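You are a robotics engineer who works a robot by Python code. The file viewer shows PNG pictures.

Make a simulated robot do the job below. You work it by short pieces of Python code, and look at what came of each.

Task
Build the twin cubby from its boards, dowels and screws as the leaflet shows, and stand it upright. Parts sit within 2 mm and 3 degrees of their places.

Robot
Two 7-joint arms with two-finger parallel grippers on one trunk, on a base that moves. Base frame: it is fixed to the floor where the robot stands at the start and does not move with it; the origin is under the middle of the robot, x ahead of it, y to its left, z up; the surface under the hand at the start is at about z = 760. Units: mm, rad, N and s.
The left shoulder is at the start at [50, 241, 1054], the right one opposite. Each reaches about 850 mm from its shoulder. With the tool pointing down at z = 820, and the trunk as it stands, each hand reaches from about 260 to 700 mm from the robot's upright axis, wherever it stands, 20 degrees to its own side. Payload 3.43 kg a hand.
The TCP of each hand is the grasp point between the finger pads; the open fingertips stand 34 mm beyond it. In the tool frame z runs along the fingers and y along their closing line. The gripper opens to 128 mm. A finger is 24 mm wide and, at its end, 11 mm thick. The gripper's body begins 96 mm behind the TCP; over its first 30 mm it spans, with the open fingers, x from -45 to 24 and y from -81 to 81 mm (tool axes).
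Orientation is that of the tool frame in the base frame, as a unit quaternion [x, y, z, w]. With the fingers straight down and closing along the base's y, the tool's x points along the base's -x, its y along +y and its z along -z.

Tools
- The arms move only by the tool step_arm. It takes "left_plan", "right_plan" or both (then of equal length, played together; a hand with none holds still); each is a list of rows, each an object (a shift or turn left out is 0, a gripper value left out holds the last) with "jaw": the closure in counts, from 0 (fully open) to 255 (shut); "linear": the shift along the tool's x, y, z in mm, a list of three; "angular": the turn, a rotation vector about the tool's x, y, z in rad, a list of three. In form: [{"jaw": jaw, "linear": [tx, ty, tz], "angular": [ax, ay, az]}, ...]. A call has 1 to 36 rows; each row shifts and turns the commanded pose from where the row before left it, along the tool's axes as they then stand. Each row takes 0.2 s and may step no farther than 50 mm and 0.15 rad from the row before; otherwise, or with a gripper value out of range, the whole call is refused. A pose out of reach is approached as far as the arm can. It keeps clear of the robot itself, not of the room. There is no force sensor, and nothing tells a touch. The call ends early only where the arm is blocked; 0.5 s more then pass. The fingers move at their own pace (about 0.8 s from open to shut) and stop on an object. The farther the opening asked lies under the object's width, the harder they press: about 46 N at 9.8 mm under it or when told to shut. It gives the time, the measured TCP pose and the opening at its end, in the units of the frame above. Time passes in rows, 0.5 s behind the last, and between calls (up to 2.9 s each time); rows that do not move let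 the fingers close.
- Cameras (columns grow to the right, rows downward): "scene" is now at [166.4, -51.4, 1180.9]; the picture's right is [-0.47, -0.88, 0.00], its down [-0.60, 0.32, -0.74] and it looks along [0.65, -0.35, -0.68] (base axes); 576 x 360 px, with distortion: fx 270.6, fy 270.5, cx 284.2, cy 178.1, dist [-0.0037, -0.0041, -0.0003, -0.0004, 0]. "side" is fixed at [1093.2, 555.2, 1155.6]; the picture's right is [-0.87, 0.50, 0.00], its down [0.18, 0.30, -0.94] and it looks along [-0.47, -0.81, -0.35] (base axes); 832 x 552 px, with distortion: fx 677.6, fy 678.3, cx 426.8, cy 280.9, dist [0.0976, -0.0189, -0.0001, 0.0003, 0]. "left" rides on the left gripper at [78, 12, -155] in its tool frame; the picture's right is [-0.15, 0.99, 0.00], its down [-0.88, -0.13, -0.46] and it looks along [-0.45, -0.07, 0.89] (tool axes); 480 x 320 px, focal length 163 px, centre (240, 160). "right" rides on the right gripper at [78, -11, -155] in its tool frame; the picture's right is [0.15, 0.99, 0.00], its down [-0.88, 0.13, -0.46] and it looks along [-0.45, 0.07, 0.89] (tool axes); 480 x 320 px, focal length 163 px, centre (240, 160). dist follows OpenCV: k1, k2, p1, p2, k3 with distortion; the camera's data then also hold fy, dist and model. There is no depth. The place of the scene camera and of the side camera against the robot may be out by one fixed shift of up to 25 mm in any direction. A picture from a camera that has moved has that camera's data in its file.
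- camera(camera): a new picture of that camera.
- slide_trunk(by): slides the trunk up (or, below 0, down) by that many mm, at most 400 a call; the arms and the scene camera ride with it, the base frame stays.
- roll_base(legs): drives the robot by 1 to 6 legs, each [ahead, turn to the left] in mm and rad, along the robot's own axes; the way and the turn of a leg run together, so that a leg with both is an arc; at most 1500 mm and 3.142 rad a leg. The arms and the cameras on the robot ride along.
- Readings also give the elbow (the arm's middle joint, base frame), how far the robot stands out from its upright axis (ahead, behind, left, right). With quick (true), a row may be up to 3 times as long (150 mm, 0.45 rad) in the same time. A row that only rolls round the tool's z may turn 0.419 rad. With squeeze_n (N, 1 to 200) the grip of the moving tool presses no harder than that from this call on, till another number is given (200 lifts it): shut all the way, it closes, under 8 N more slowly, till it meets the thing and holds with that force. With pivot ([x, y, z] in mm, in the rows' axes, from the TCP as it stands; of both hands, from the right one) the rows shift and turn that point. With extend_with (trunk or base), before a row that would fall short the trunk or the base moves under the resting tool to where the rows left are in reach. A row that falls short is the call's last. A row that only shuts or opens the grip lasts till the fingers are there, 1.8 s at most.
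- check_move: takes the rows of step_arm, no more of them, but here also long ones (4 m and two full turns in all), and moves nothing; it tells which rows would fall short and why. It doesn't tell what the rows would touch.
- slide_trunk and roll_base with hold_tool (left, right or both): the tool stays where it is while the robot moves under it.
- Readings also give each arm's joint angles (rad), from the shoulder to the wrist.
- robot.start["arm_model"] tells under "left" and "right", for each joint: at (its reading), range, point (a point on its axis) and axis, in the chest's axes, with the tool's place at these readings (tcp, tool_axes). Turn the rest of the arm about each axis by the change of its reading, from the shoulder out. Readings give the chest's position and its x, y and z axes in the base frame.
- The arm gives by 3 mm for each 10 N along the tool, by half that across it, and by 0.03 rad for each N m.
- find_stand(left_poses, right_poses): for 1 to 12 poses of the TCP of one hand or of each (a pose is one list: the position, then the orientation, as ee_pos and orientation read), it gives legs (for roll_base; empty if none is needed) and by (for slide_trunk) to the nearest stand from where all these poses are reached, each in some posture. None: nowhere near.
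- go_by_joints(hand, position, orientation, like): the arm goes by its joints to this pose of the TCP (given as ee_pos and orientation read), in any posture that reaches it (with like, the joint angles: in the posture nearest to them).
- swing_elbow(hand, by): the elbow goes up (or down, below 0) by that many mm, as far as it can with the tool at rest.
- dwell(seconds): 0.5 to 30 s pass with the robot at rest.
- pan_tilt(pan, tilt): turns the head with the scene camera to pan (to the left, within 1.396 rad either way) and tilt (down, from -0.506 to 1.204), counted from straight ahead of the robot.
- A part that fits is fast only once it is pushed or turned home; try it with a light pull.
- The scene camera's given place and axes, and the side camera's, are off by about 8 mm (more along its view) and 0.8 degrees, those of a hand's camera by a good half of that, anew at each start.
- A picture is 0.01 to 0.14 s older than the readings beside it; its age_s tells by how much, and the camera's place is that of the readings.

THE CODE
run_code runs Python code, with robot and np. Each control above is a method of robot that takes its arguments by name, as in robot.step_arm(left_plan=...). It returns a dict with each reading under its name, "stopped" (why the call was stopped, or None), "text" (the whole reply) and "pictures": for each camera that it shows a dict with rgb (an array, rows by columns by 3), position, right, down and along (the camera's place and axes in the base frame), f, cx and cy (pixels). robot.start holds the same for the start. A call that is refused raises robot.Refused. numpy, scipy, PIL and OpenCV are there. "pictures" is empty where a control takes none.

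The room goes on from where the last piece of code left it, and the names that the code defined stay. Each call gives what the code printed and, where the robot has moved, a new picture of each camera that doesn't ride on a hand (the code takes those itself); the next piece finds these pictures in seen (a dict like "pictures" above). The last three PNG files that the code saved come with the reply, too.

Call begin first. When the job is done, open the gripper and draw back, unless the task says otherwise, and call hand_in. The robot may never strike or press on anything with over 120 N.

Request:
begin()

```text
The code runs in /workdir/runs/start0.
time_s: 0.0
left_ee_pos: [439.3, 50.0, 1002.1]
left_orientation: [0.001, 1.0, 0.0, 0.0]
left_gripper_width: 127.8
left_joint angles: [1.826, 0.3, -1.314, 1.517, -1.332, 1.908, -1.852]
left_elbow: [343.4, 312.9, 1134.1]
right_ee_pos: [301.1, -321.9, 1038.2]
right_orientation: [0.001, 1.0, 0.0, 0.0]
right_gripper_width: 127.8
right_joint angles: [-0.056, 2.063, 0.616, 2.079, -0.867, 1.747, -2.395]
right_elbow: [73.4, -510.6, 1206.5]
trunk travel left (down, up): [-225.0, 176.0]
robot x, y, heading: [1.2, -0.3, -0.002]
stands out: [483.0, 280.0, 380.0, 583.0]
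chest position: [0.3, 0.0, 1053.5]
chest axes: [[1.0, 0.0, 0.0], [0.0, 1.0, 0.0], [0.0, 0.0, 1.0]]
head pan, tilt: [-0.49, 0.744]
at 0 s; pictures: scene, side
```

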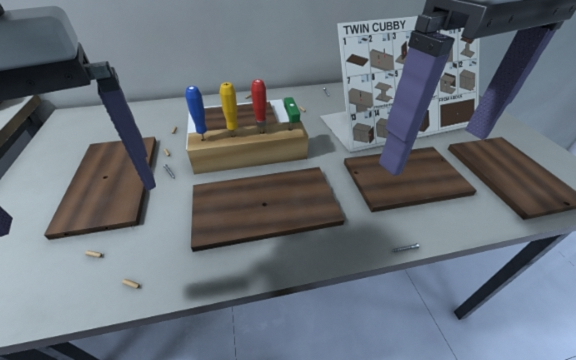

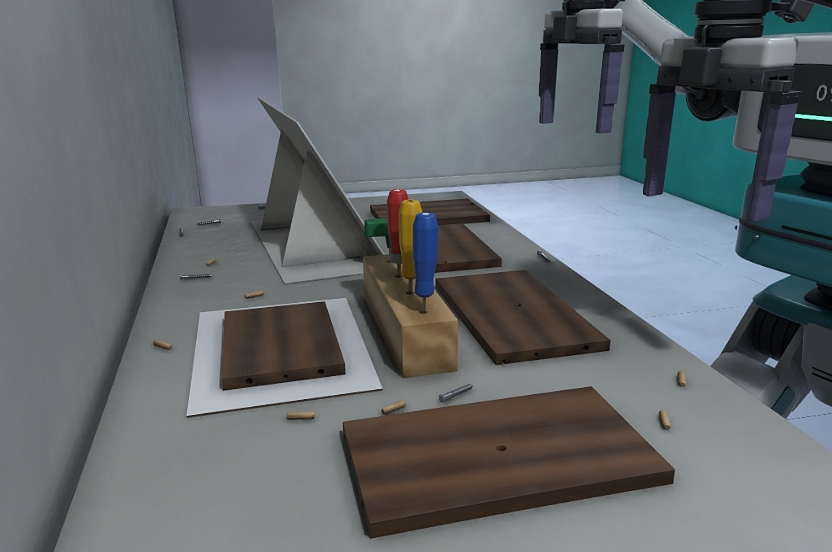

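```python
import time, json
for k,v in robot.start.items():
    if k not in('pictures','text'): print(k, v)
print(robot.start['pictures'].keys())
for c,p in robot.start['pictures'].items():
    print(c,{k:(v if k!='rgb' else v.shape) for k,v in p.items()})
print([m for m in dir(robot) if not m.startswith('_')])
from PIL import Image
for c in ['left','right']:
    r=robot.camera(camera=c)
    p=r['pictures'][c]
    print({k:(v if k!='rgb' else v.shape) for k,v in p.items()})
    Image.fromarray(p['rgb']).resize((960,640),Image.LANCZOS).save(c+'.png')
print(r['text'])
```

```text
stopped None
time_s 0.0
left_ee_pos [439.3, 50.0, 1002.1]
left_orientation [0.001, 1.0, 0.0, 0.0]
left_gripper_width 127.8
left_joint angles [1.826, 0.3, -1.314, 1.517, -1.332, 1.908, -1.852]
left_elbow [343.4, 312.9, 1134.1]
right_ee_pos [301.1, -321.9, 1038.2]
right_orientation [0.001, 1.0, 0.0, 0.0]
right_gripper_width 127.8
right_joint angles [-0.056, 2.063, 0.616, 2.079, -0.867, 1.747, -2.395]
right_elbow [73.4, -510.6, 1206.5]
trunk travel left (down, up) [-225.0, 176.0]
robot x, y, heading [1.2, -0.3, -0.002]
stands out [483.0, 280.0, 380.0, 583.0]
chest position [0.3, 0.0, 1053.5]
chest axes [[1.0, 0.0, 0.0], [0.0, 1.0, 0.0], [0.0, 0.0, 1.0]]
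head pan, tilt [-0.49, 0.744]
arm_model {'left': {'at': [1.82579, 0.29985, -1.31406, 1.51652, -1.33169, 1.90747, -1.85197], 'range': [[-1.15192, 2.96706], [-0.40143, 2.56563], [-2.56563, 2.56563], [0.03491, 2.51327], [-2.86234, 2.86234], [-2.00713, 2.00713], [-3.00197, 3.00197]], 'point': [[50.0, 176.8, 0.0], [50.0, 241.2, 0.0], [136.0, 268.6, 22.4], [340.8, 314.2, 81.0], [384.2, 234.1, 117.2], [437.7, 49.1, 184.6], [437.7, 49.1, 129.6]], 'axis': [[0.0, -1.0, 0.0], [-0.2522, 0.0, 0.9677], [-0.9245, -0.2954, -0.2409], [0.3165, -0.2426, -0.9171], [-0.2622, 0.9067, -0.3303], [0.9607, 0.2777, -0.0001], [0.0001, 0.0001, 1.0]], 'slides': [False, False, False, False, False, False, False], 'tcp': [437.7, 49.1, -51.4], 'tool_axes': [[-1.0, -0.0003, 0.0001], [-0.0003, 1.0, -0.0001], [-0.0001, -0.0001, -1.0]]}, 'right': {'at': [-0.05637, 2.06246, 0.61662, 2.07834, -0.8676, 1.74673, -2.39512], 'range': [[-1.15192, 2.96706], [-0.40143, 2.56563], [-2.56563, 2.56563], [0.03491, 2.51327], [-2.86234, 2.86234], [-2.00713, 2.00713], [-3.00197, 3.00197]], 'point': [[50.0, -176.7, 0.0], [50.0, -241.1, 0.0], [52.5, -323.1, 43.8], [75.1, -509.0, 155.4], [153.3, -457.7, 184.9], [301.0, -321.6, 220.7], [301.0, -321.6, 165.7]], 'axis': [[0.0, -1.0, 0.0], [-0.9984, 0.0, 0.0564], [0.0266, -0.8816, 0.4713], [-0.5368, 0.3851, 0.7507], [0.724, 0.6671, 0.1755], [-0.6775, 0.7355, -0.0003], [0.0006, 0.0001, -1.0]], 'slides': [False, False, False, False, False, False, False], 'tcp': [301.1, -321.6, -15.3], 'tool_axes': [[-1.0, 0.002, -0.0006], [0.002, 1.0, 0.0001], [0.0006, 0.0001, -1.0]]}}
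dict_keys(['scene', 'right', 'left', 'side'])
scene {'position': array([ 166.4,  -51.4, 1180.9]), 'right': array([-0.4704, -0.8825,  0.    ]), 'down': array([-0.5973,  0.3184, -0.7361]), 'along': array([ 0.6496, -0.3462, -0.6768]), 'f': 270.6, 'cx': 284.2, 'cy': 178.1, 'fy': 270.5, 'dist': array([-0.0037, -0.0041, -0.0003, -0.0004,  0.    ]), 'model': 'radial', 'age_s': 0.022, 'rgb': (360, 576, 3)}
right {'position': array([ 222.9, -332.8, 1193.7]), 'right': array([-0.1447,  0.9895, -0.0013]), 'down': array([0.8801, 0.1293, 0.4568]), 'along': array([ 0.4522,  0.065 , -0.8895]), 'f': 162.7, 'cx': 240.0, 'cy': 160.0, 'age_s': 0.039, 'rgb': (320, 480, 3)}
left {'position': array([ 359.7,   60.1, 1157.6]), 'right': array([ 0.1465,  0.9892, -0.0012]), 'down': array([ 0.8808, -0.1299,  0.4553]), 'along': array([ 0.4502, -0.0677, -0.8903]), 'f': 162.7, 'cx': 240.0, 'cy': 160.0, 'age_s': 0.032, 'rgb': (320, 480, 3)}
side {'position': array([1093.2,  555.2, 1155.6]), 'right': array([-0.8657,  0.5005,  0.    ]), 'down': array([ 0.1751,  0.3029, -0.9368]), 'along': array([-0.4689, -0.811 , -0.3499]), 'f': 677.6, 'cx': 426.8, 'cy': 280.9, 'fy': 678.3, 'dist': array([ 0.0976, -0.0189, -0.0001,  0.0003,  0.    ]), 'model': 'radial', 'age_s': 0.11, 'rgb': (552, 832, 3)}
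['Refused', 'start']
{'position': array([ 359.7,   60.1, 1157.6]), 'right': array([ 0.1465,  0.9892, -0.0012]), 'down': array([ 0.8808, -0.1299,  0.4553]), 'along': array([ 0.4502, -0.0677, -0.8903]), 'f': 162.7, 'cx': 240.0, 'cy': 160.0, 'age_s': 0.032, 'rgb': (320, 480, 3)}
{'position': array([ 222.9, -332.8, 1193.7]), 'right': array([-0.1447,  0.9895, -0.0013]), 'down': array([0.8801, 0.1293, 0.4568]), 'along': array([ 0.4522,  0.065 , -0.8895]), 'f': 162.7, 'cx': 240.0, 'cy': 160.0, 'age_s': 0.039, 'rgb': (320, 480, 3)}
taken
at 0 s; pictures: left.png, right.png
```

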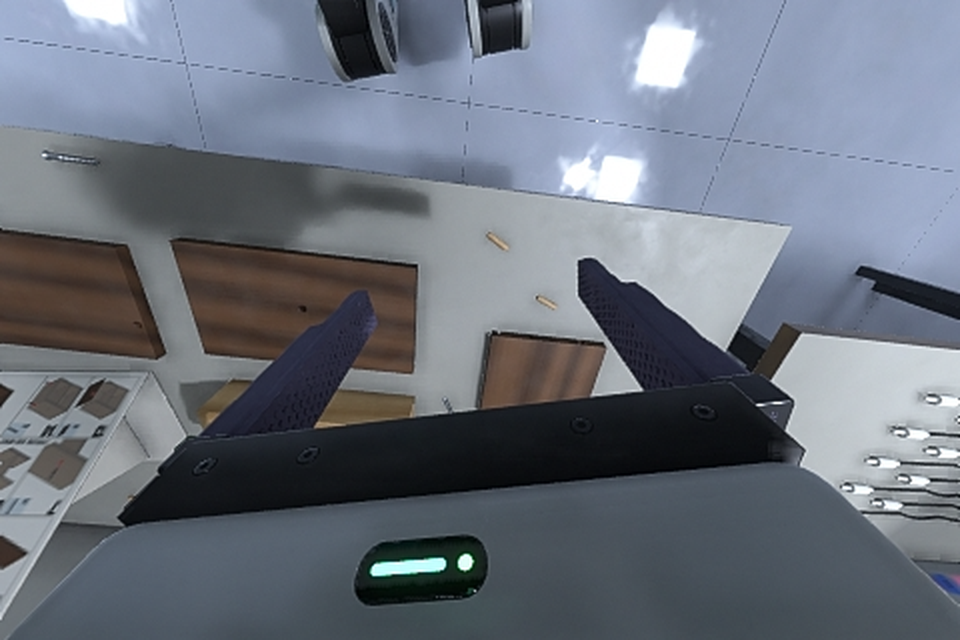

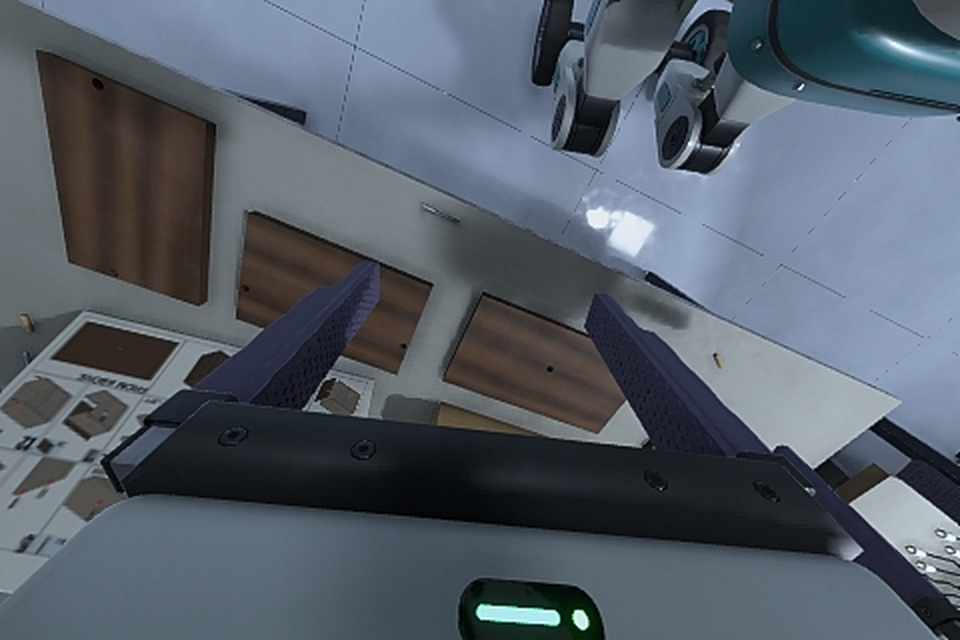

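```python
lib = r'''
import numpy as np, cv2, time
from PIL import Image, ImageDraw
from scipy.spatial.transform import Rotation as Rot
np.set_printoptions(precision=2, suppress=True, linewidth=160)
def Rq(q): return Rot.from_quat(q).as_matrix()
def qR(R): return Rot.from_matrix(R).as_quat()
def Rv(v): return Rot.from_rotvec(v).as_matrix()
def vR(R): return Rot.from_matrix(R).as_rotvec()
def Rz(a): return Rv([0,0,a])
def Rx(a): return Rv([a,0,0])
def Ry(a): return Rv([0,a,0])
def unit(v): v=np.array(v,float); return v/np.linalg.norm(v)
D=np.pi/180
RDOWN=np.array([[-1,0,0],[0,1,0],[0,0,-1.]])
def camK(p):
    return np.array([[p['f'],0,p['cx']],[0,p.get('fy',p['f']),p['cy']],[0,0,1.]]), np.array(p.get('dist',np.zeros(5)),float)
def camR(p):
    R=np.array([p['right'],p['down'],p['along']],float).T
    u,s,vt=np.linalg.svd(R); return u@vt
def ray(p,uv):
    K,d=camK(p)
    n=cv2.undistortPoints(np.array(uv,float).reshape(-1,1,2),K,d).reshape(-1,2)
    r=np.c_[n,np.ones(len(n))]@camR(p).T
    return r/np.linalg.norm(r,axis=1,keepdims=True)
def onz(p,uv,z):
    r=ray(p,uv); o=np.array(p['position'],float)
    t=(z-o[2])/r[:,2]
    out=o+r*t[:,None]
    return out if np.ndim(uv)>1 else out[0]
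def onplane(p,uv,p0,n):
    r=ray(p,uv); o=np.array(p['position'],float); n=np.array(n,float)
    t=((np.array(p0)-o)@n)/(r@n)
    out=o+r*t[:,None]
    return out if np.ndim(uv)>1 else out[0]
def proj(p,X):
    K,d=camK(p)
    Xc=(np.array(X,float).reshape(-1,3)-np.array(p['position']))@camR(p)
    uv,_=cv2.projectPoints(Xc.reshape(-1,1,3),np.zeros(3),np.zeros(3),K,d)
    uv=uv.reshape(-1,2)
    return uv if np.ndim(X)>1 else uv[0]
def tri(obs):
    A=np.zeros((3,3));b=np.zeros(3)
    for p,uv in obs:
        r=ray(p,uv)[0];M=np.eye(3)-np.outer(r,r);A+=M;b+=M@np.array(p['position'])
    X=np.linalg.solve(A,b)
    return X,[proj(p,X)-np.array(uv) for p,uv in obs]
def crop(p,box=None,s=4,name='c.png',grid=0,gamma=1.0,marks=None,interp=Image.BICUBIC):
    im=p['rgb'] if isinstance(p,dict) else p
    if gamma!=1: im=(255*(im/255.)**gamma).astype(np.uint8)
    I=Image.fromarray(np.asarray(im).astype(np.uint8))
    if box is None: box=(0,0,I.width,I.height)
    box=tuple(int(round(b)) for b in box)
    I=I.crop(box).resize((int((box[2]-box[0])*s),int((box[3]-box[1])*s)),interp)
    d=ImageDraw.Draw(I)
    if grid:
        for x in range((box[0]//grid+1)*grid,box[2],grid):
            X=(x-box[0]+.5)*s; d.line([X,0,X,6],fill=(255,255,0)); d.text((X+2,6),str(x),fill=(255,255,0))
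            for y in range((box[1]//grid+1)*grid,box[3],grid):
                Y=(y-box[1]+.5)*s; d.point([X,Y],fill=(255,255,0)); d.point([X+1,Y],fill=(255,255,0))
        for y in range((box[1]//grid+1)*grid,box[3],grid):
            Y=(y-box[1]+.5)*s; d.line([0,Y,6,Y],fill=(255,255,0)); d.text((8,Y-5),str(y),fill=(255,255,0))
    if marks is not None:
        for m in np.array(marks).reshape(-1,2):
            X=(m[0]-box[0]+.5)*s;Y=(m[1]-box[1]+.5)*s
            d.line([X-4,Y,X+4,Y],fill=(255,0,0));d.line([X,Y-4,X,Y+4],fill=(255,0,0))
    if name: I.save(name)
    return I
'''
open('lib.py','w').write(lib); exec(lib)
S0=robot.start['pictures']
crop(S0['scene'],None,2.5,'a.png',grid=50)
crop(S0['side'],(130,80,730,552),2.5,'b.png',grid=50)
sc=S0['scene']
for n,uv in dict(tl=(337,22),bl=(350,150),tr=(479,12),br=(478,128)).items(): print(n,onz(sc,uv,760))
print(tri([(sc,(337,22)),(S0['side'],(290,118))]))
print(tri([(sc,(264,204)),(S0['side'],(521,305))]))
print(tri([(sc,(105,177)),(S0['side'],(501,448))]))
```

```text
tl [ 1677.97 -1228.21   760.  ]
bl [ 585.1  -467.84  760.  ]
tr [ 1451.75 -2295.47   760.  ]
br [ 495.48 -861.78  760.  ]
(array([ 733.8 , -493.06, 1021.56]), [array([-0.11,  0.65]), array([-0.23, -0.87])])
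(array([ 506.72, -185.01,  771.24]), [array([-0.75,  1.78]), array([-1.93, -1.79])])
(array([747.97,  96.01, 770.79]), [array([-1.23,  1.71]), array([-3.8 , -2.83])])
at 0 s; pictures: a.png, b.png
```

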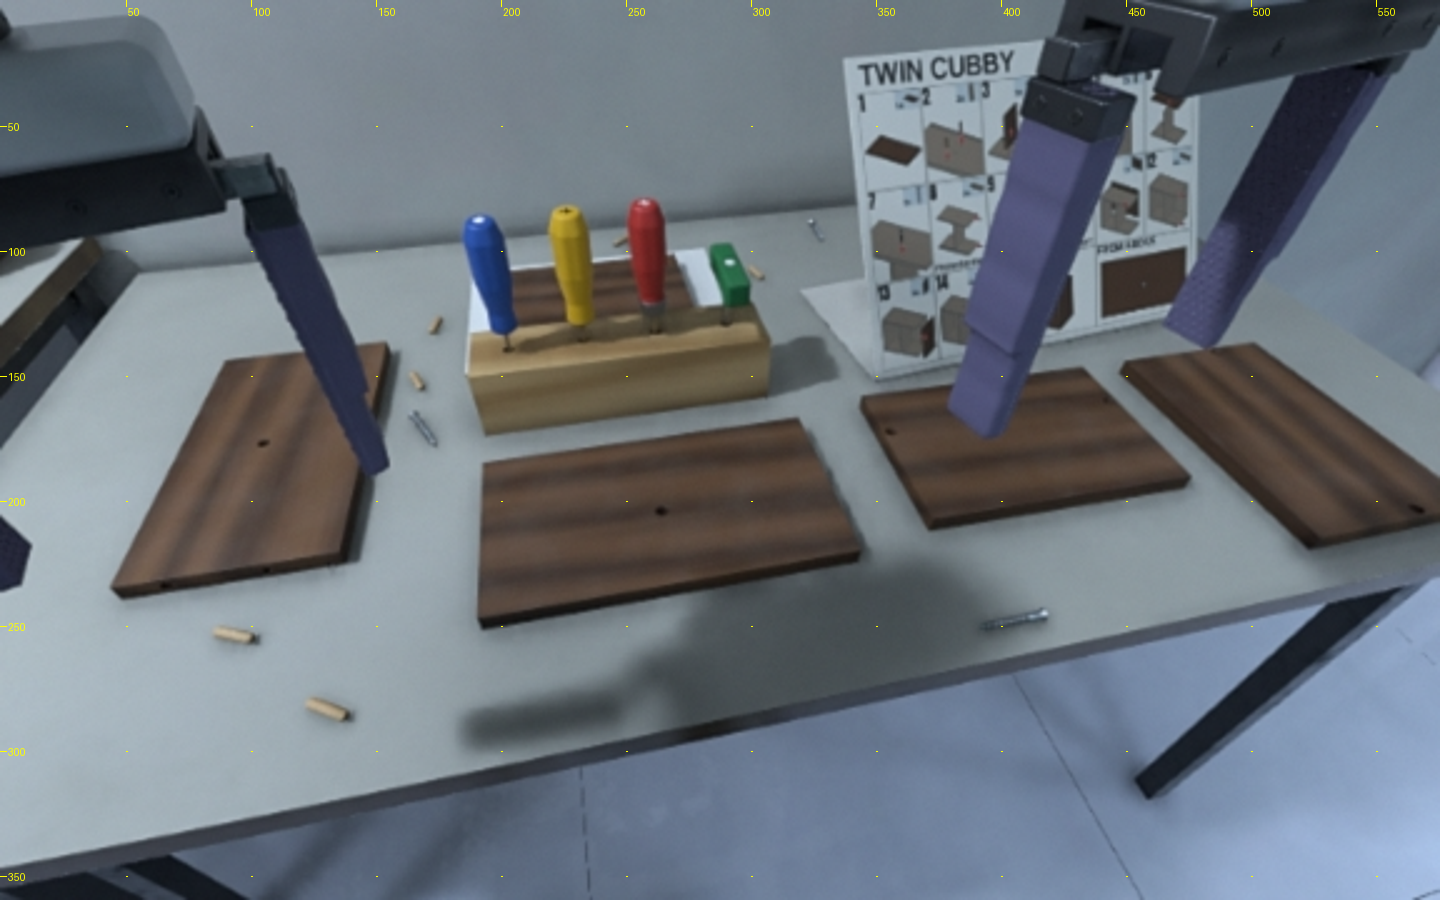

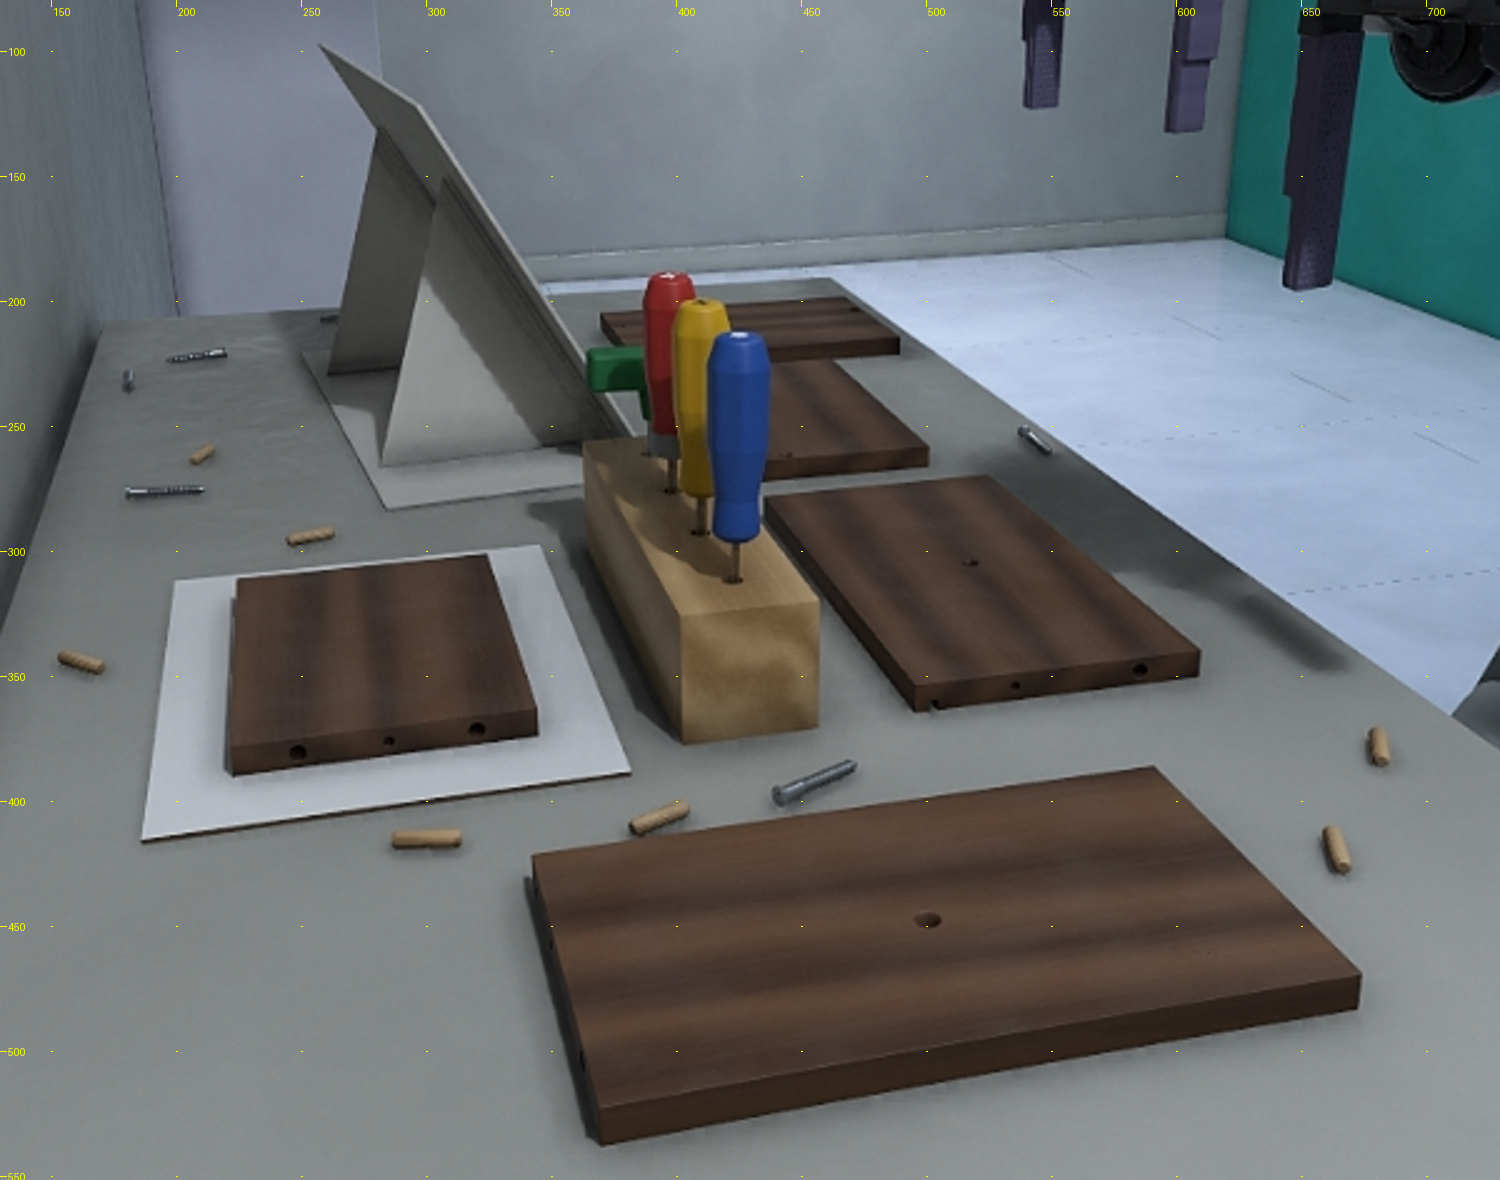

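```python
sd=S0['side']
print('table', onz(sc,[(0,347),(570,229),(55,108),(340,80)],760), onz(sd,[(172,208),(462,191),(832,440),(55,552)],760))
print('leaf', onz(sc,[(350,150),(478,128),(320,116)],760))
print('boards')
print(onz(sc,[(193,184),(318,167),(343,218),(191,246)],776))
print(onz(sc,[(90,143),(154,136),(137,220),(44,234)],776))
print(onz(sc,[(344,157),(432,146),(475,189),(371,206)],776))
print(onz(sc,[(448,144),(500,137),(524,213)],776))
print(onz(sd,[(224,311),(324,301),(344,362),(222,378)],779))
print(onz(sd,[(199,312),(345,297),(381,388),(186,415)],763))
print('rack',onz(sd,[(403,376),(456,370)],760), onz(sc,[(194,172),(306,158)],760))
lib2 = r'''
ST={}
def upd(r):
    for k,v in r.items():
        if k not in ('pictures','text'): ST[k]=v
    return r
def pose(h):
    return np.array(ST[h+'_ee_pos'],float), Rq(ST[h+'_orientation'])
def show(h=None):
    for hh in ([h] if h else ['left','right']):
        p,R=pose(hh)
        print(hh,p,'x',R[:,0].round(3),'z',R[:,2].round(3),'w',ST[hh+'_gripper_width'],'q',ST[hh+'_joint angles'],'elb',ST[hh+'_elbow'])
    print('t',ST['time_s'],'base',ST['robot x, y, heading'],'chest',ST['chest position'],'stopped',ST.get('stopped'))
def mkrows(p0,R0,wps,step=45.,ast=0.14,jaw=None):
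    rows=[]
    for (p1,R1) in wps:
        p1=np.array(p1,float)
        w=vR(R0.T@R1)
        n=max(1,int(np.ceil(max(np.linalg.norm(p1-p0)/step,np.linalg.norm(w)/ast))))
        Rc=R0.copy()
        for i in range(n):
            row={'linear':[float(x) for x in Rc.T@((p1-p0)/n)],'angular':[float(x) for x in w/n]}
            if jaw is not None: row['jaw']=int(jaw)
            rows.append(row); Rc=Rc@Rv(w/n)
        p0,R0=p1,R1
    return rows
def snap(c):
    r=robot.camera(camera=c); return r['pictures'][c]
'''
open('lib2.py','w').write(lib2); exec(lib2)
upd(robot.start); show()
```

```text
table [[ 450.47  241.53  760.  ]
 [ 183.5  -684.08  760.  ]
 [1211.48  227.51  760.  ]
 [ 956.6  -712.87  760.  ]] [[  830.62 -1068.81   760.  ]
 [  153.23  -889.29   760.  ]
 [  439.31   236.27   760.  ]
 [ 1124.56    21.35   760.  ]]
leaf [[ 585.1  -467.84  760.  ]
 [ 495.48 -861.78  760.  ]
 [ 766.87 -495.76  760.  ]]
boards
[[ 631.    -75.85  776.  ]
 [ 551.71 -345.41  776.  ]
 [ 403.08 -304.55  776.  ]
 [ 477.26  -33.62  776.  ]]
[[908.71 120.75 776.  ]
 [864.25 -30.5  776.  ]
 [582.55  42.63 776.  ]
 [627.42 196.08 776.  ]]
[[ 553.51 -421.49  776.  ]
 [ 484.53 -647.06  776.  ]
 [ 333.95 -600.18  776.  ]
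 [ 401.38 -372.31  776.  ]]
[[ 471.17 -690.76  776.  ]
 [ 427.16 -841.79  776.  ]
 [ 246.15 -623.78  776.  ]]
[[ 896.56 -355.91  779.  ]
 [ 761.41 -320.33  779.  ]
 [ 813.76 -126.78  779.  ]
 [ 948.81 -160.98  779.  ]]
[[ 920.2  -409.07  763.  ]
 [ 712.97 -356.6   763.  ]
 [ 790.93  -73.92  763.  ]
 [ 996.15 -128.61  763.  ]]
rack [[752.66 -91.43 760.  ]
 [688.85 -72.25 760.  ]] [[ 689.04  -89.16  760.  ]
 [ 610.26 -349.74  760.  ]]
left [ 439.3   50.  1002.1] x [-1.  0.  0.] z [ 0.  0. -1.] w 127.8 q [1.826, 0.3, -1.314, 1.517, -1.332, 1.908, -1.852] elb [343.4, 312.9, 1134.1]
right [ 301.1 -321.9 1038.2] x [-1.  0.  0.] z [ 0.  0. -1.] w 127.8 q [-0.056, 2.063, 0.616, 2.079, -0.867, 1.747, -2.395] elb [73.4, -510.6, 1206.5]
t 0.0 base [1.2, -0.3, -0.002] chest [0.3, 0.0, 1053.5] stopped None
at 0 s; pictures: none, as the robot has not moved
```

```python
lib3 = r'''
def play(h,rows,**kw):
    r=None
    for i in range(0,len(rows),36):
        r=upd(robot.step_arm(**{h+'_plan':rows[i:i+36]},**kw))
        if r['stopped']:
            print('STOPPED',r['stopped']); break
    return r
def chk(h,wps):
    p0,R0=pose(h)
    rows=mkrows(p0,R0,wps,step=45,ast=0.14)
    if len(rows)>36: rows=mkrows(p0,R0,wps,step=400,ast=1.0)
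    r=robot.check_move(**{h+'_plan':rows}); return r['text']
def toolR(z,x):
    z=unit(z); x=np.array(x,float); x=unit(x-z*(x@z)); return np.c_[x,np.cross(z,x),z]
'''
open('lib3.py','w').write(lib3); exec(lib3)
Rt=toolR([0.735,-0.212,-0.643],[0,0,-1])
print(chk('right',[([470,-640,1020],Rt)]))
p0,R0=pose('right')
r=play('right',mkrows(p0,R0,[([470,-640,1020],Rt)]))
print(r['text'], r['pictures'].keys())
show()
p=snap('right'); 
I=crop(p,None,3,None).rotate(180); I.save('a.png')
```

```text
every row is in reach
time_s: 2.3
left_ee_pos: [439.4, 50.2, 1001.8]
left_orientation: [0.001, 1.0, 0.0, 0.0]
left_gripper_width: 127.8
left_joint angles: [1.824, 0.3, -1.314, 1.518, -1.333, 1.906, -1.852]
left_elbow: [340.1, 311.6, 1132.7]
right_ee_pos: [471.4, -635.7, 1019.4]
right_orientation: [0.127, 0.898, -0.06, 0.418]
right_gripper_width: 127.8
right_joint angles: [0.077, 1.278, 0.646, 1.665, -2.011, 1.429, -3.012]
right_elbow: [73.7, -538.6, 981.2]
right joints allow a turn about the tool's z of: [6.283, 0.0]
trunk travel left (down, up): [-225.0, 176.0]
robot x, y, heading: [1.2, -0.3, -0.002]
stands out: [524.0, 280.0, 380.0, 718.0]
chest position: [0.4, 0.2, 1053.0]
chest axes: [[1.0, 0.0, -0.0001], [0.0, 1.0, -0.0001], [0.0001, 0.0001, 1.0]]
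head pan, tilt: [-0.49, 0.744] dict_keys([])
left [ 439.4   50.2 1001.8] x [-1.  0.  0.] z [ 0.  0. -1.] w 127.8 q [1.824, 0.3, -1.314, 1.518, -1.333, 1.906, -1.852] elb [340.1, 311.6, 1132.7]
right [ 471.4 -635.7 1019.4] x [-0.62  0.18 -0.77] z [ 0.73 -0.21 -0.64] w 127.8 q [0.077, 1.278, 0.646, 1.665, -2.011, 1.429, -3.012] elb [73.7, -538.6, 981.2]
t 2.3 base [1.2, -0.3, -0.002] chest [0.4, 0.2, 1053.0] stopped None
at 2 s; pictures: scene, side, a.png
```

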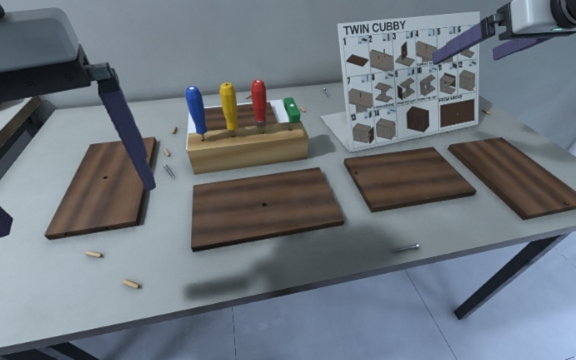

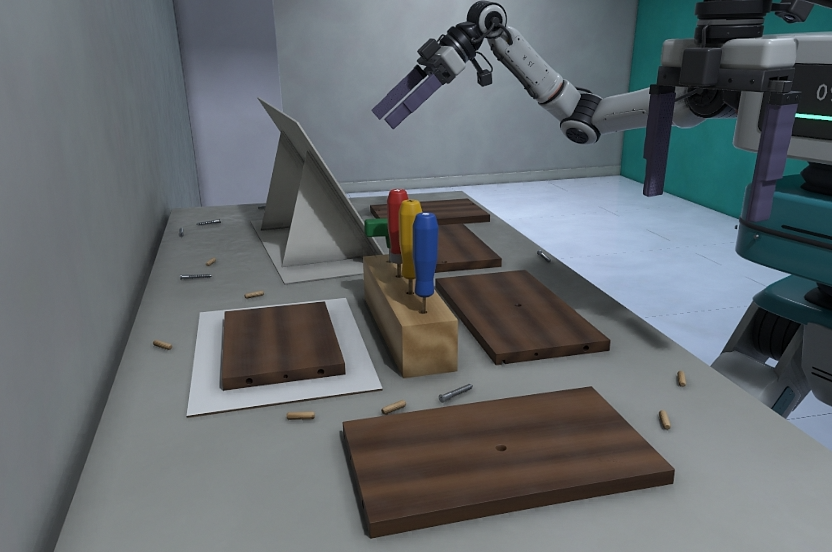

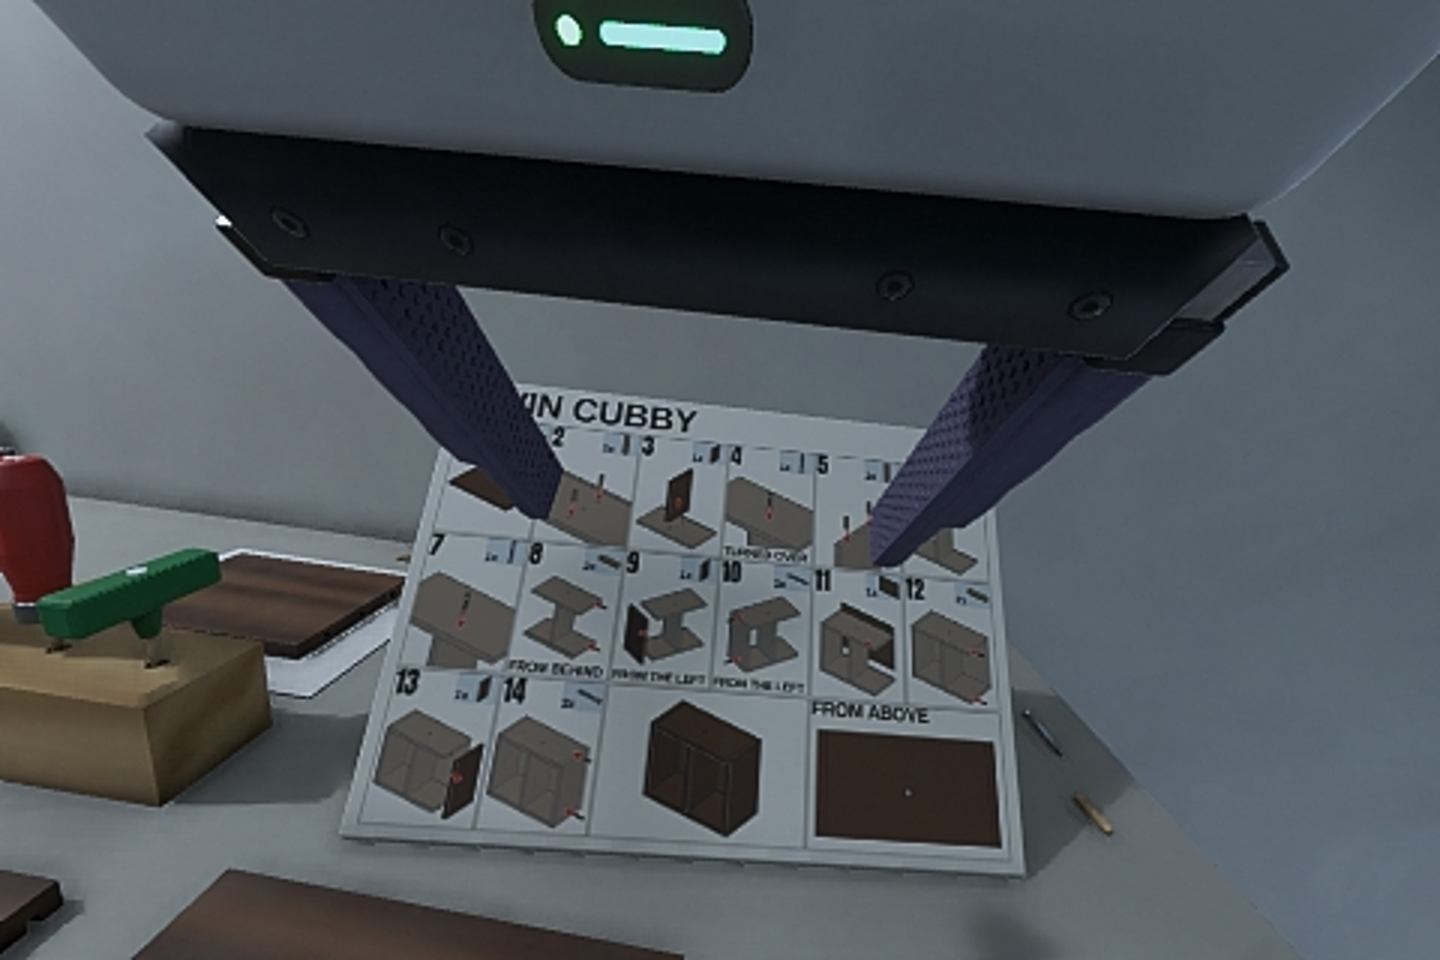

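```python
lib4 = r'''
AM=robot.start['arm_model']
def fk_chest(h,q,full=False):
    m=AM[h]; R=np.eye(3); t=np.zeros(3); axs=[];pts=[]
    for i in range(7):
        a=unit(m['axis'][i]); p=np.array(m['point'][i],float)
        axs.append(R@a); pts.append(R@p+t)
        Ri=Rv(a*(q[i]-m['at'][i])); ti=p-Ri@p
        t=R@ti+t; R=R@Ri
    P=R@np.array(m['tcp'])+t; Rt=R@np.array(m['tool_axes']).T
    if full: return P,Rt,np.array(axs),np.array(pts)
    return P,Rt
def chest():
    return np.array(ST['chest position'],float), np.array(ST['chest axes'],float).T
def fk(h,q,ch=None):
    c,Rc=ch or chest(); P,R=fk_chest(h,q); return c+Rc@P, Rc@R
def ik(h,P,R,q0,ch=None,iters=100,center=0.0):
    c,Rc=ch or chest(); Pc=Rc.T@(np.array(P,float)-c); Rd=Rc.T@R
    rg=np.array(AM[h]['range']); q=np.array(q0,float); mid=rg.mean(1); half=(rg[:,1]-rg[:,0])/2
    for it in range(iters):
        p,Rt,ax,pt=fk_chest(h,q,True)
        e=np.r_[(Pc-p)/300,vR(Rd@Rt.T)]
        J=np.vstack([np.cross(ax,p-pt).T/300,ax.T])
        Ji=J.T@np.linalg.inv(J@J.T+1e-3*np.eye(6))
        dq=Ji@e
        if center and it<iters-15:
            g=-((q-mid)/half)**5/half
            dq+=center*(np.eye(7)-Ji@J)@g
        dq*=min(1,0.3/max(1e-9,np.abs(dq).max()))
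        q=np.clip(q+dq,rg[:,0]+0.01,rg[:,1]-0.01)
        if not center and np.abs(e).max()<1e-4: break
    p,Rt,ax,pt=fk_chest(h,q,True)
    err=np.linalg.norm(Pc-p)+300*np.linalg.norm(vR(Rd@Rt.T))
    marg=np.minimum(q-rg[:,0],rg[:,1]-q).min()
    return q,err,marg,c+Rc@pt[3]
def ikall(h,P,R,n=12,ch=None,seed=0):
    rg=np.array(AM[h]['range']); rs=np.random.RandomState(seed); out=[]
    for k in range(n):
        q0=np.array(ST[h+'_joint angles']) if k==0 else rg[:,0]+(rg[:,1]-rg[:,0])*rs.uniform(.15,.85,7)
        q,e,m,el=ik(h,P,R,q0,ch,iters=70,center=0.3)
        if e<2 and not any(np.abs(q-o[0]).max()<0.3 for o in out): out.append((q,e,m,el))
    out.sort(key=lambda o:-o[2]); return out
'''
open('lib4.py','w').write(lib4); exec(lib4)
print(fk('right',ST['right_joint angles']), pose('right'))
pr=p; sc=seen['scene']
f=lambda X,Y:(480-X/3-.5,320-Y/3-.5)
BL=onz(pr,f(340,835),762);BR=onz(pr,f(1026,875),762)
print(BL,BR,np.linalg.norm(BL-BR))
print(tri([(sc,(479.5,12)),(seen['side'],(257,97))]), tri([(sc,(337,22.5)),(seen['side'],(296,121))]))
print(tri([(sc,(350,150)),(pr,f(340,835))]),tri([(sc,(478,128)),(pr,f(1026,875))]))
for o in ikall('right',[470,-640,1020],Rt): print(o)
```

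```text
(array([ 471.54, -636.  , 1018.12]), array([[-0.62,  0.28,  0.73],
       [ 0.18,  0.96, -0.21],
       [-0.77, -0.  , -0.64]])) (array([ 471.4, -635.7, 1019.4]), array([[-0.62,  0.28,  0.73],
       [ 0.18,  0.96, -0.21],
       [-0.77, -0.  , -0.64]]))
[ 574.78 -453.76  762.  ] [ 509.16 -878.97  762.  ] 430.23818047263745
(array([ 658.27, -912.33, 1016.42]), [array([-0.65,  1.67]), array([-0.44, -1.94])]) (array([ 727.01, -487.5 , 1020.17]), [array([-0.35,  2.11]), array([-0.73, -2.78])])
(array([ 571.58, -456.57,  770.11]), [array([0.46, 1.1 ]), array([-0.52,  2.09])]) (array([ 511.61, -889.24,  748.85]), [array([-1.12, -1.46]), array([-1.68, -3.37])])
(array([ 0.1 ,  1.27,  0.64,  1.65,  1.13, -1.44,  0.11]), np.float64(5.000210749897971e-13), np.float64(0.567596015947293), array([  73.93, -540.9 ,  975.59]))
(array([ 1.98,  0.1 ,  1.53,  1.65, -1.1 , -1.47, -1.53]), np.float64(4.4783305157560566e-13), np.float64(0.5002016419095333), array([ 331.67, -291.29, 1175.06]))
(array([1.9 , 0.1 , 1.47, 1.65, 2.11, 1.54, 1.65]), np.float64(2.7195224610760273e-13), np.float64(0.4690632710441056), array([ 339.54, -292.89, 1154.22]))
(array([ 0.54,  0.99,  0.56,  1.65,  0.81, -1.73, -0.08]), np.float64(2.4080574529333164e-13), np.float64(0.28091424937787357), array([ 148.42, -505.99,  923.91]))
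(array([ 0.03,  2.46, -0.68,  1.65, -0.02,  0.31,  2.44]), np.float64(4.886752125798478e-13), np.float64(0.10507551515332025), array([  58.67, -445.86, 1286.42]))
(array([ 1.49,  1.73, -1.12,  1.65, -1.71,  1.08, -2.92]), np.float64(3.271466478446432e-13), np.float64(0.08133865319505018), array([  18.49, -549.77, 1064.46]))
(array([-0.33,  1.38,  0.92,  1.65, -1.89,  1.3 , -2.98]), np.float64(2.553141732602526e-13), np.float64(0.026647085843439555), array([  47.84, -548.32, 1007.94]))
(array([ 0.62,  0.92,  0.57,  1.65, -2.42,  1.79,  2.99]), np.float64(0.7377905111685009), np.float64(0.009999999999999787), array([ 168.43, -494.22,  917.2 ]))
at 2 s; pictures: none, as the robot has not moved
```

```python
BL=np.array([574,-455,762.]);BR=np.array([509,-879,762.]);TL=np.array([727,-484,1019.])
lu=unit(BR-BL); lv=TL-BL; lv=unit(lv-lu*(lv@lu)); ln=np.cross(lu,lv); print(lu,lv,ln)
def mv(h,P,R=None,step=45.,ast=0.14,jaw=None,**kw):
    p0,R0=pose(h)
    if R is None: R=R0
    return play(h,mkrows(p0,R0,[(P,R)],step,ast,jaw),**kw)
mv('right',[340,-560,1100],Rt)
sol=ikall('right',[340,-560,1100],toolR(-ln,-lv))
for o in sol: print(o)
```

```text
[-0.15 -0.99  0.  ] [ 0.51 -0.08  0.86] [-0.85  0.13  0.52]
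(array([ 2.47, -0.02,  1.46,  2.07, -1.46, -1.61, -1.96]), np.float64(3.160431259701355e-13), np.float64(0.38498504368134684), array([ 240.78, -256.43, 1298.8 ]))
(array([-0.4 ,  1.15,  1.51,  2.07,  1.42, -1.68,  0.14]), np.float64(4.756965445022778e-13), np.float64(0.3283084633661584), array([   9.04, -532.32,  951.79]))
(array([ 0.94,  2.55, -0.87,  2.07, -0.75,  0.56,  2.88]), np.float64(2.1023689761842032e-13), np.float64(0.016323292980418902), array([-142.21, -427.49, 1211.58]))
(array([ 1.84,  2.09, -1.08,  2.07, -1.48,  1.26, -2.99]), np.float64(4.2936692678320653e-13), np.float64(0.014801242198636544), array([ -86.3 , -519.27, 1025.1 ]))
(array([-0.5 ,  1.15,  1.58,  2.07, -1.69,  1.63, -2.99]), np.float64(0.3550187656986018), np.float64(0.009999999999999787), array([  -2.72, -532.48,  957.89]))
at 4 s; pictures: scene, side
```

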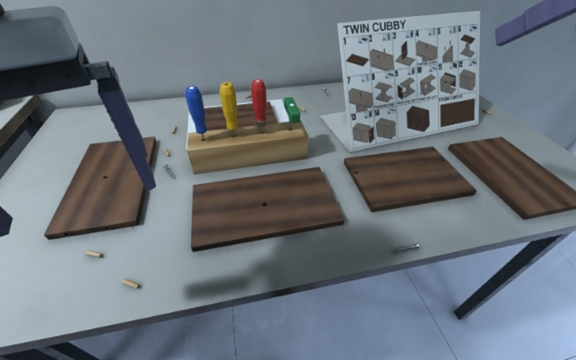

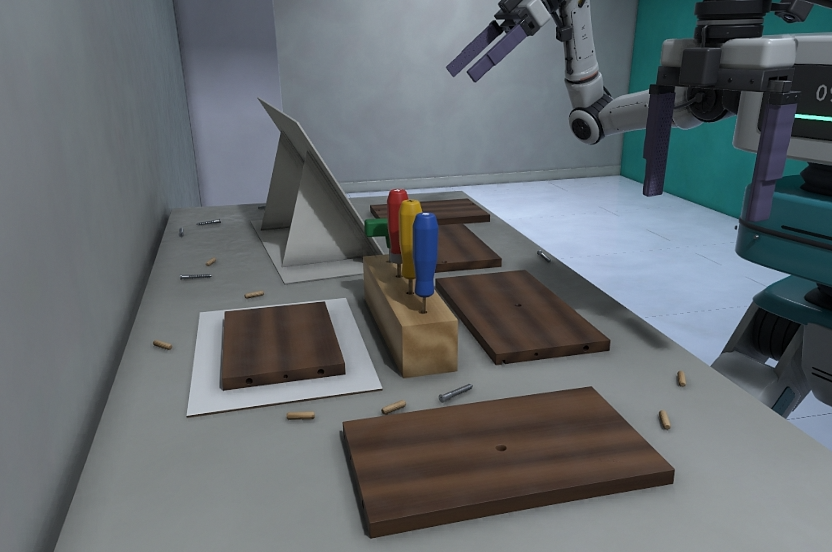

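```python
p0,R0=pose('right')
Rl=toolR(Rv(lu*(-12*D))@(-ln),lv); print(Rl)
def tipto(u,v,d,R): return BL+lu*u+lv*v+ln*d-R[:,2]*34
r=play('right',mkrows(p0,R0,[(p0,R0@Rz(1.6)),(p0,R0@Rz(3.1))],ast=0.4)); show('right')
wps=[(tipto(u,v,40,Rl),Rl) for u,v in [(215,170)]]
print(chk('right',wps))
mv('right',tipto(215,170,60,Rl),Rl); show('right')
p=snap('right'); crop(p,None,3,'a.png')
```

```text
[[ 0.68 -0.15  0.72]
 [-0.1  -0.99 -0.11]
 [ 0.73  0.   -0.68]]
right [ 338.2 -564.7 1101.2] x [ 0.63 -0.14  0.76] z [ 0.73 -0.21 -0.65] w 127.8 q [-0.038, 1.25, 1.203, 2.025, -1.852, 1.941, 0.232] elb [55.7, -543.5, 975.4]
t 6.0 base [1.2, -0.3, -0.002] chest [-0.0, -0.1, 1054.7] stopped None
every row is in reach
right [ 552.1 -672.1  964.5] x [ 0.68 -0.1   0.72] z [ 0.72 -0.12 -0.69] w 127.8 q [-0.475, 1.789, 0.447, 1.19, -1.258, 0.803, -0.175] elb [100.4, -540.2, 1114.8]
t 7.8 base [1.2, -0.3, -0.002] chest [-0.5, -1.0, 1052.0] stopped None
at 8 s; pictures: scene, side, a.png
```

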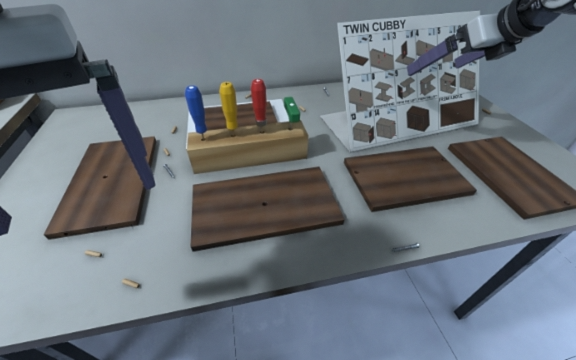

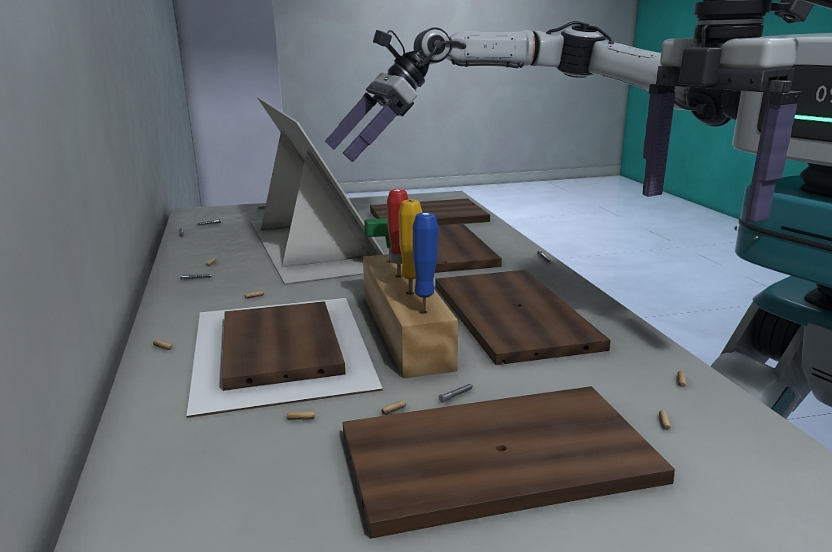

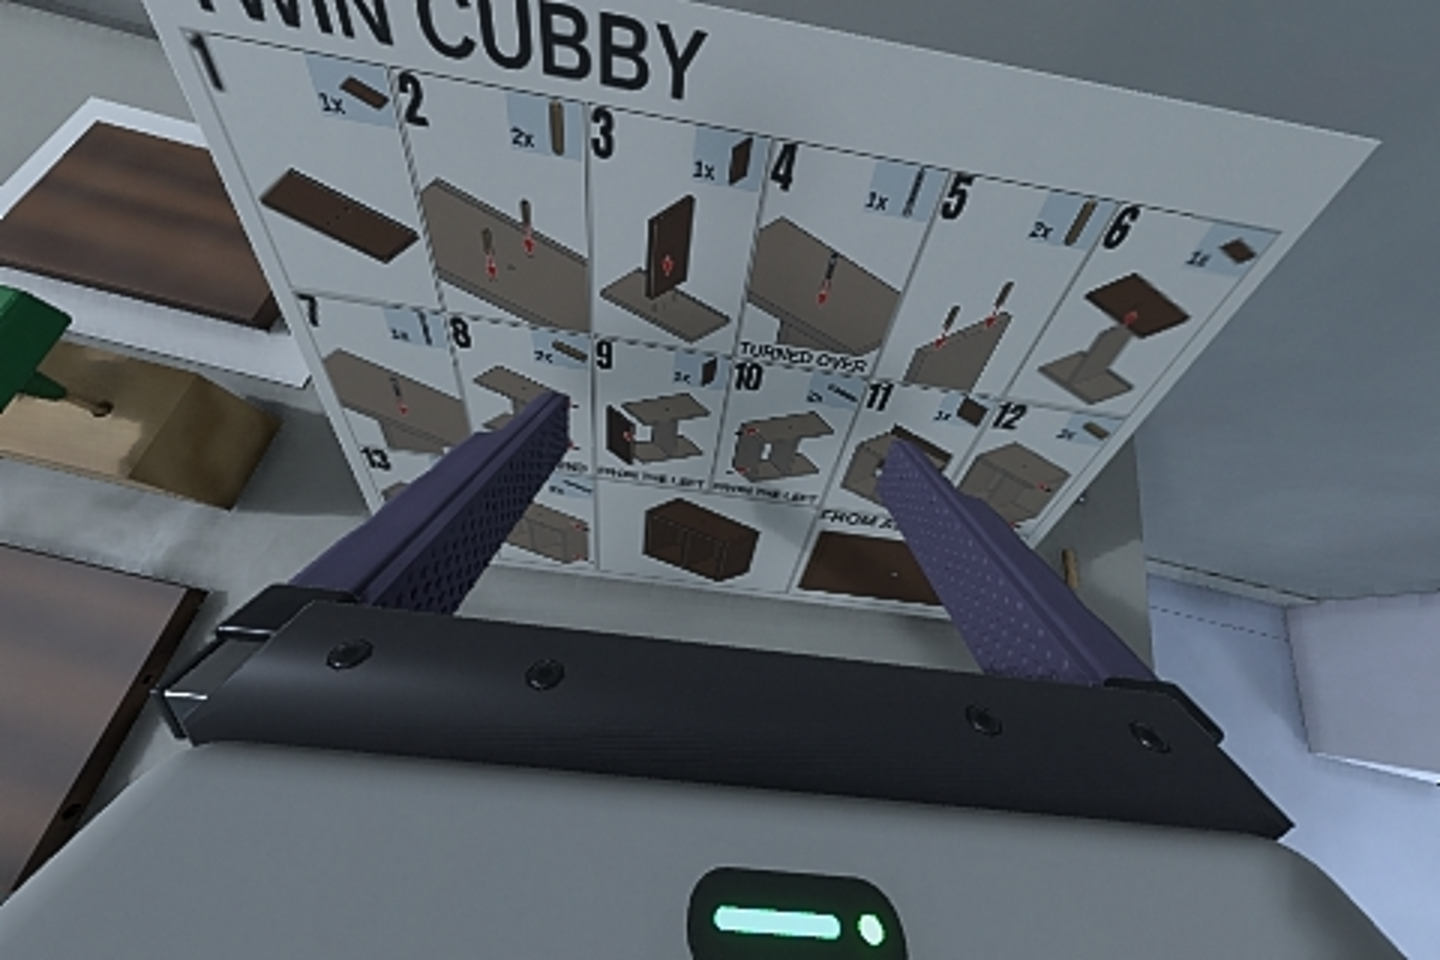

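```python
def rect(p,o,eu,ev,ur,vr,s=4,name=None,gamma=1.0):
    us=np.arange(ur[0],ur[1],1/s); vs=np.arange(vr[1],vr[0],-1/s)
    U,V=np.meshgrid(us,vs); X=np.array(o)+U[...,None]*np.array(eu)+V[...,None]*np.array(ev)
    K,d=camK(p); Xc=(X-p['position'])@camR(p); x=Xc[...,0]/Xc[...,2]; y=Xc[...,1]/Xc[...,2]
    r2=x*x+y*y; k=1+d[0]*r2+d[1]*r2*r2
    xd=x*k+2*d[2]*x*y+d[3]*(r2+2*x*x); yd=y*k+d[2]*(r2+2*y*y)+2*d[3]*x*y
    mx=(K[0,0]*xd+K[0,2]).astype(np.float32); my=(K[1,1]*yd+K[1,2]).astype(np.float32); mx[Xc[...,2]<0]=-10
    im=cv2.remap(np.ascontiguousarray(p['rgb']),mx,my,cv2.INTER_CUBIC)
    if gamma!=1: im=(255*(im/255.)**gamma).astype(np.uint8)
    if name: Image.fromarray(im).save(name)
    return im
X,e=tri([(p,(1381/3-.5,141/3-.5)),(sc,(479.5,12)),(seen['side'],(257,97))]); print(X,e,(X-BL)@np.c_[lu,lv,ln])
X,e=tri([(p,(822/3-.5,298/3-.5)),(pr,f(769,516))]); print(X,e,(X-BL)@np.c_[lu,lv,ln])
X,e=tri([(p,(402/3-.5,409/3-.5)),(pr,f(462,622))]); print(X,e,(X-BL)@np.c_[lu,lv,ln])
X,e=tri([(p,(895/3-.5,574/3-.5)),(pr,f(908,792))]); print(X,e,(X-BL)@np.c_[lu,lv,ln])
LP={}
Rl2=toolR(Rv(lu*(-20*D))@(-ln),lv)
for k,(u,v) in enumerate([(110,135),(310,135)]):
    mv('right',tipto(u,v,28,Rl2),Rl2); LP[u,v]=snap('right')
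    rect(LP[u,v],BL,lu,lv,(u-115,u+115),(165,285),6,'l%d.png'%k,0.7)
show('right')
```

```text
[ 659.23 -915.97 1019.43] [array([-8.91,  6.39]), array([0.38, 0.21]), array([-1.56, -3.57])] [442.73 300.02   1.54]
[ 639.45 -717.81  955.95] [array([-2.68, -0.37]), array([-1.6 ,  0.04])] [249.86 220.04  11.06]
[ 625.93 -508.52  873.29] [array([-1.45, -0.32]), array([-0.93, -0.46])] [ 45.03 125.98   6.81]
[ 536.69 -804.59  805.55] [array([-1.9 , -0.43]), array([-1.98,  0.18])] [351.2   45.59   8.79]
right [ 554.6 -749.5  917. ] x [ 0.77 -0.12  0.63] z [ 0.62 -0.09 -0.78] w 127.8 q [-1.182, 2.084, 0.602, 0.387, -0.471, 1.0, -0.768] elb [207.8, -506.8, 1101.5]
t 10.3 base [1.2, -0.3, -0.002] chest [0.2, -0.1, 1056.8] stopped None
at 10 s; pictures: scene, side, l0.png, l1.png
```

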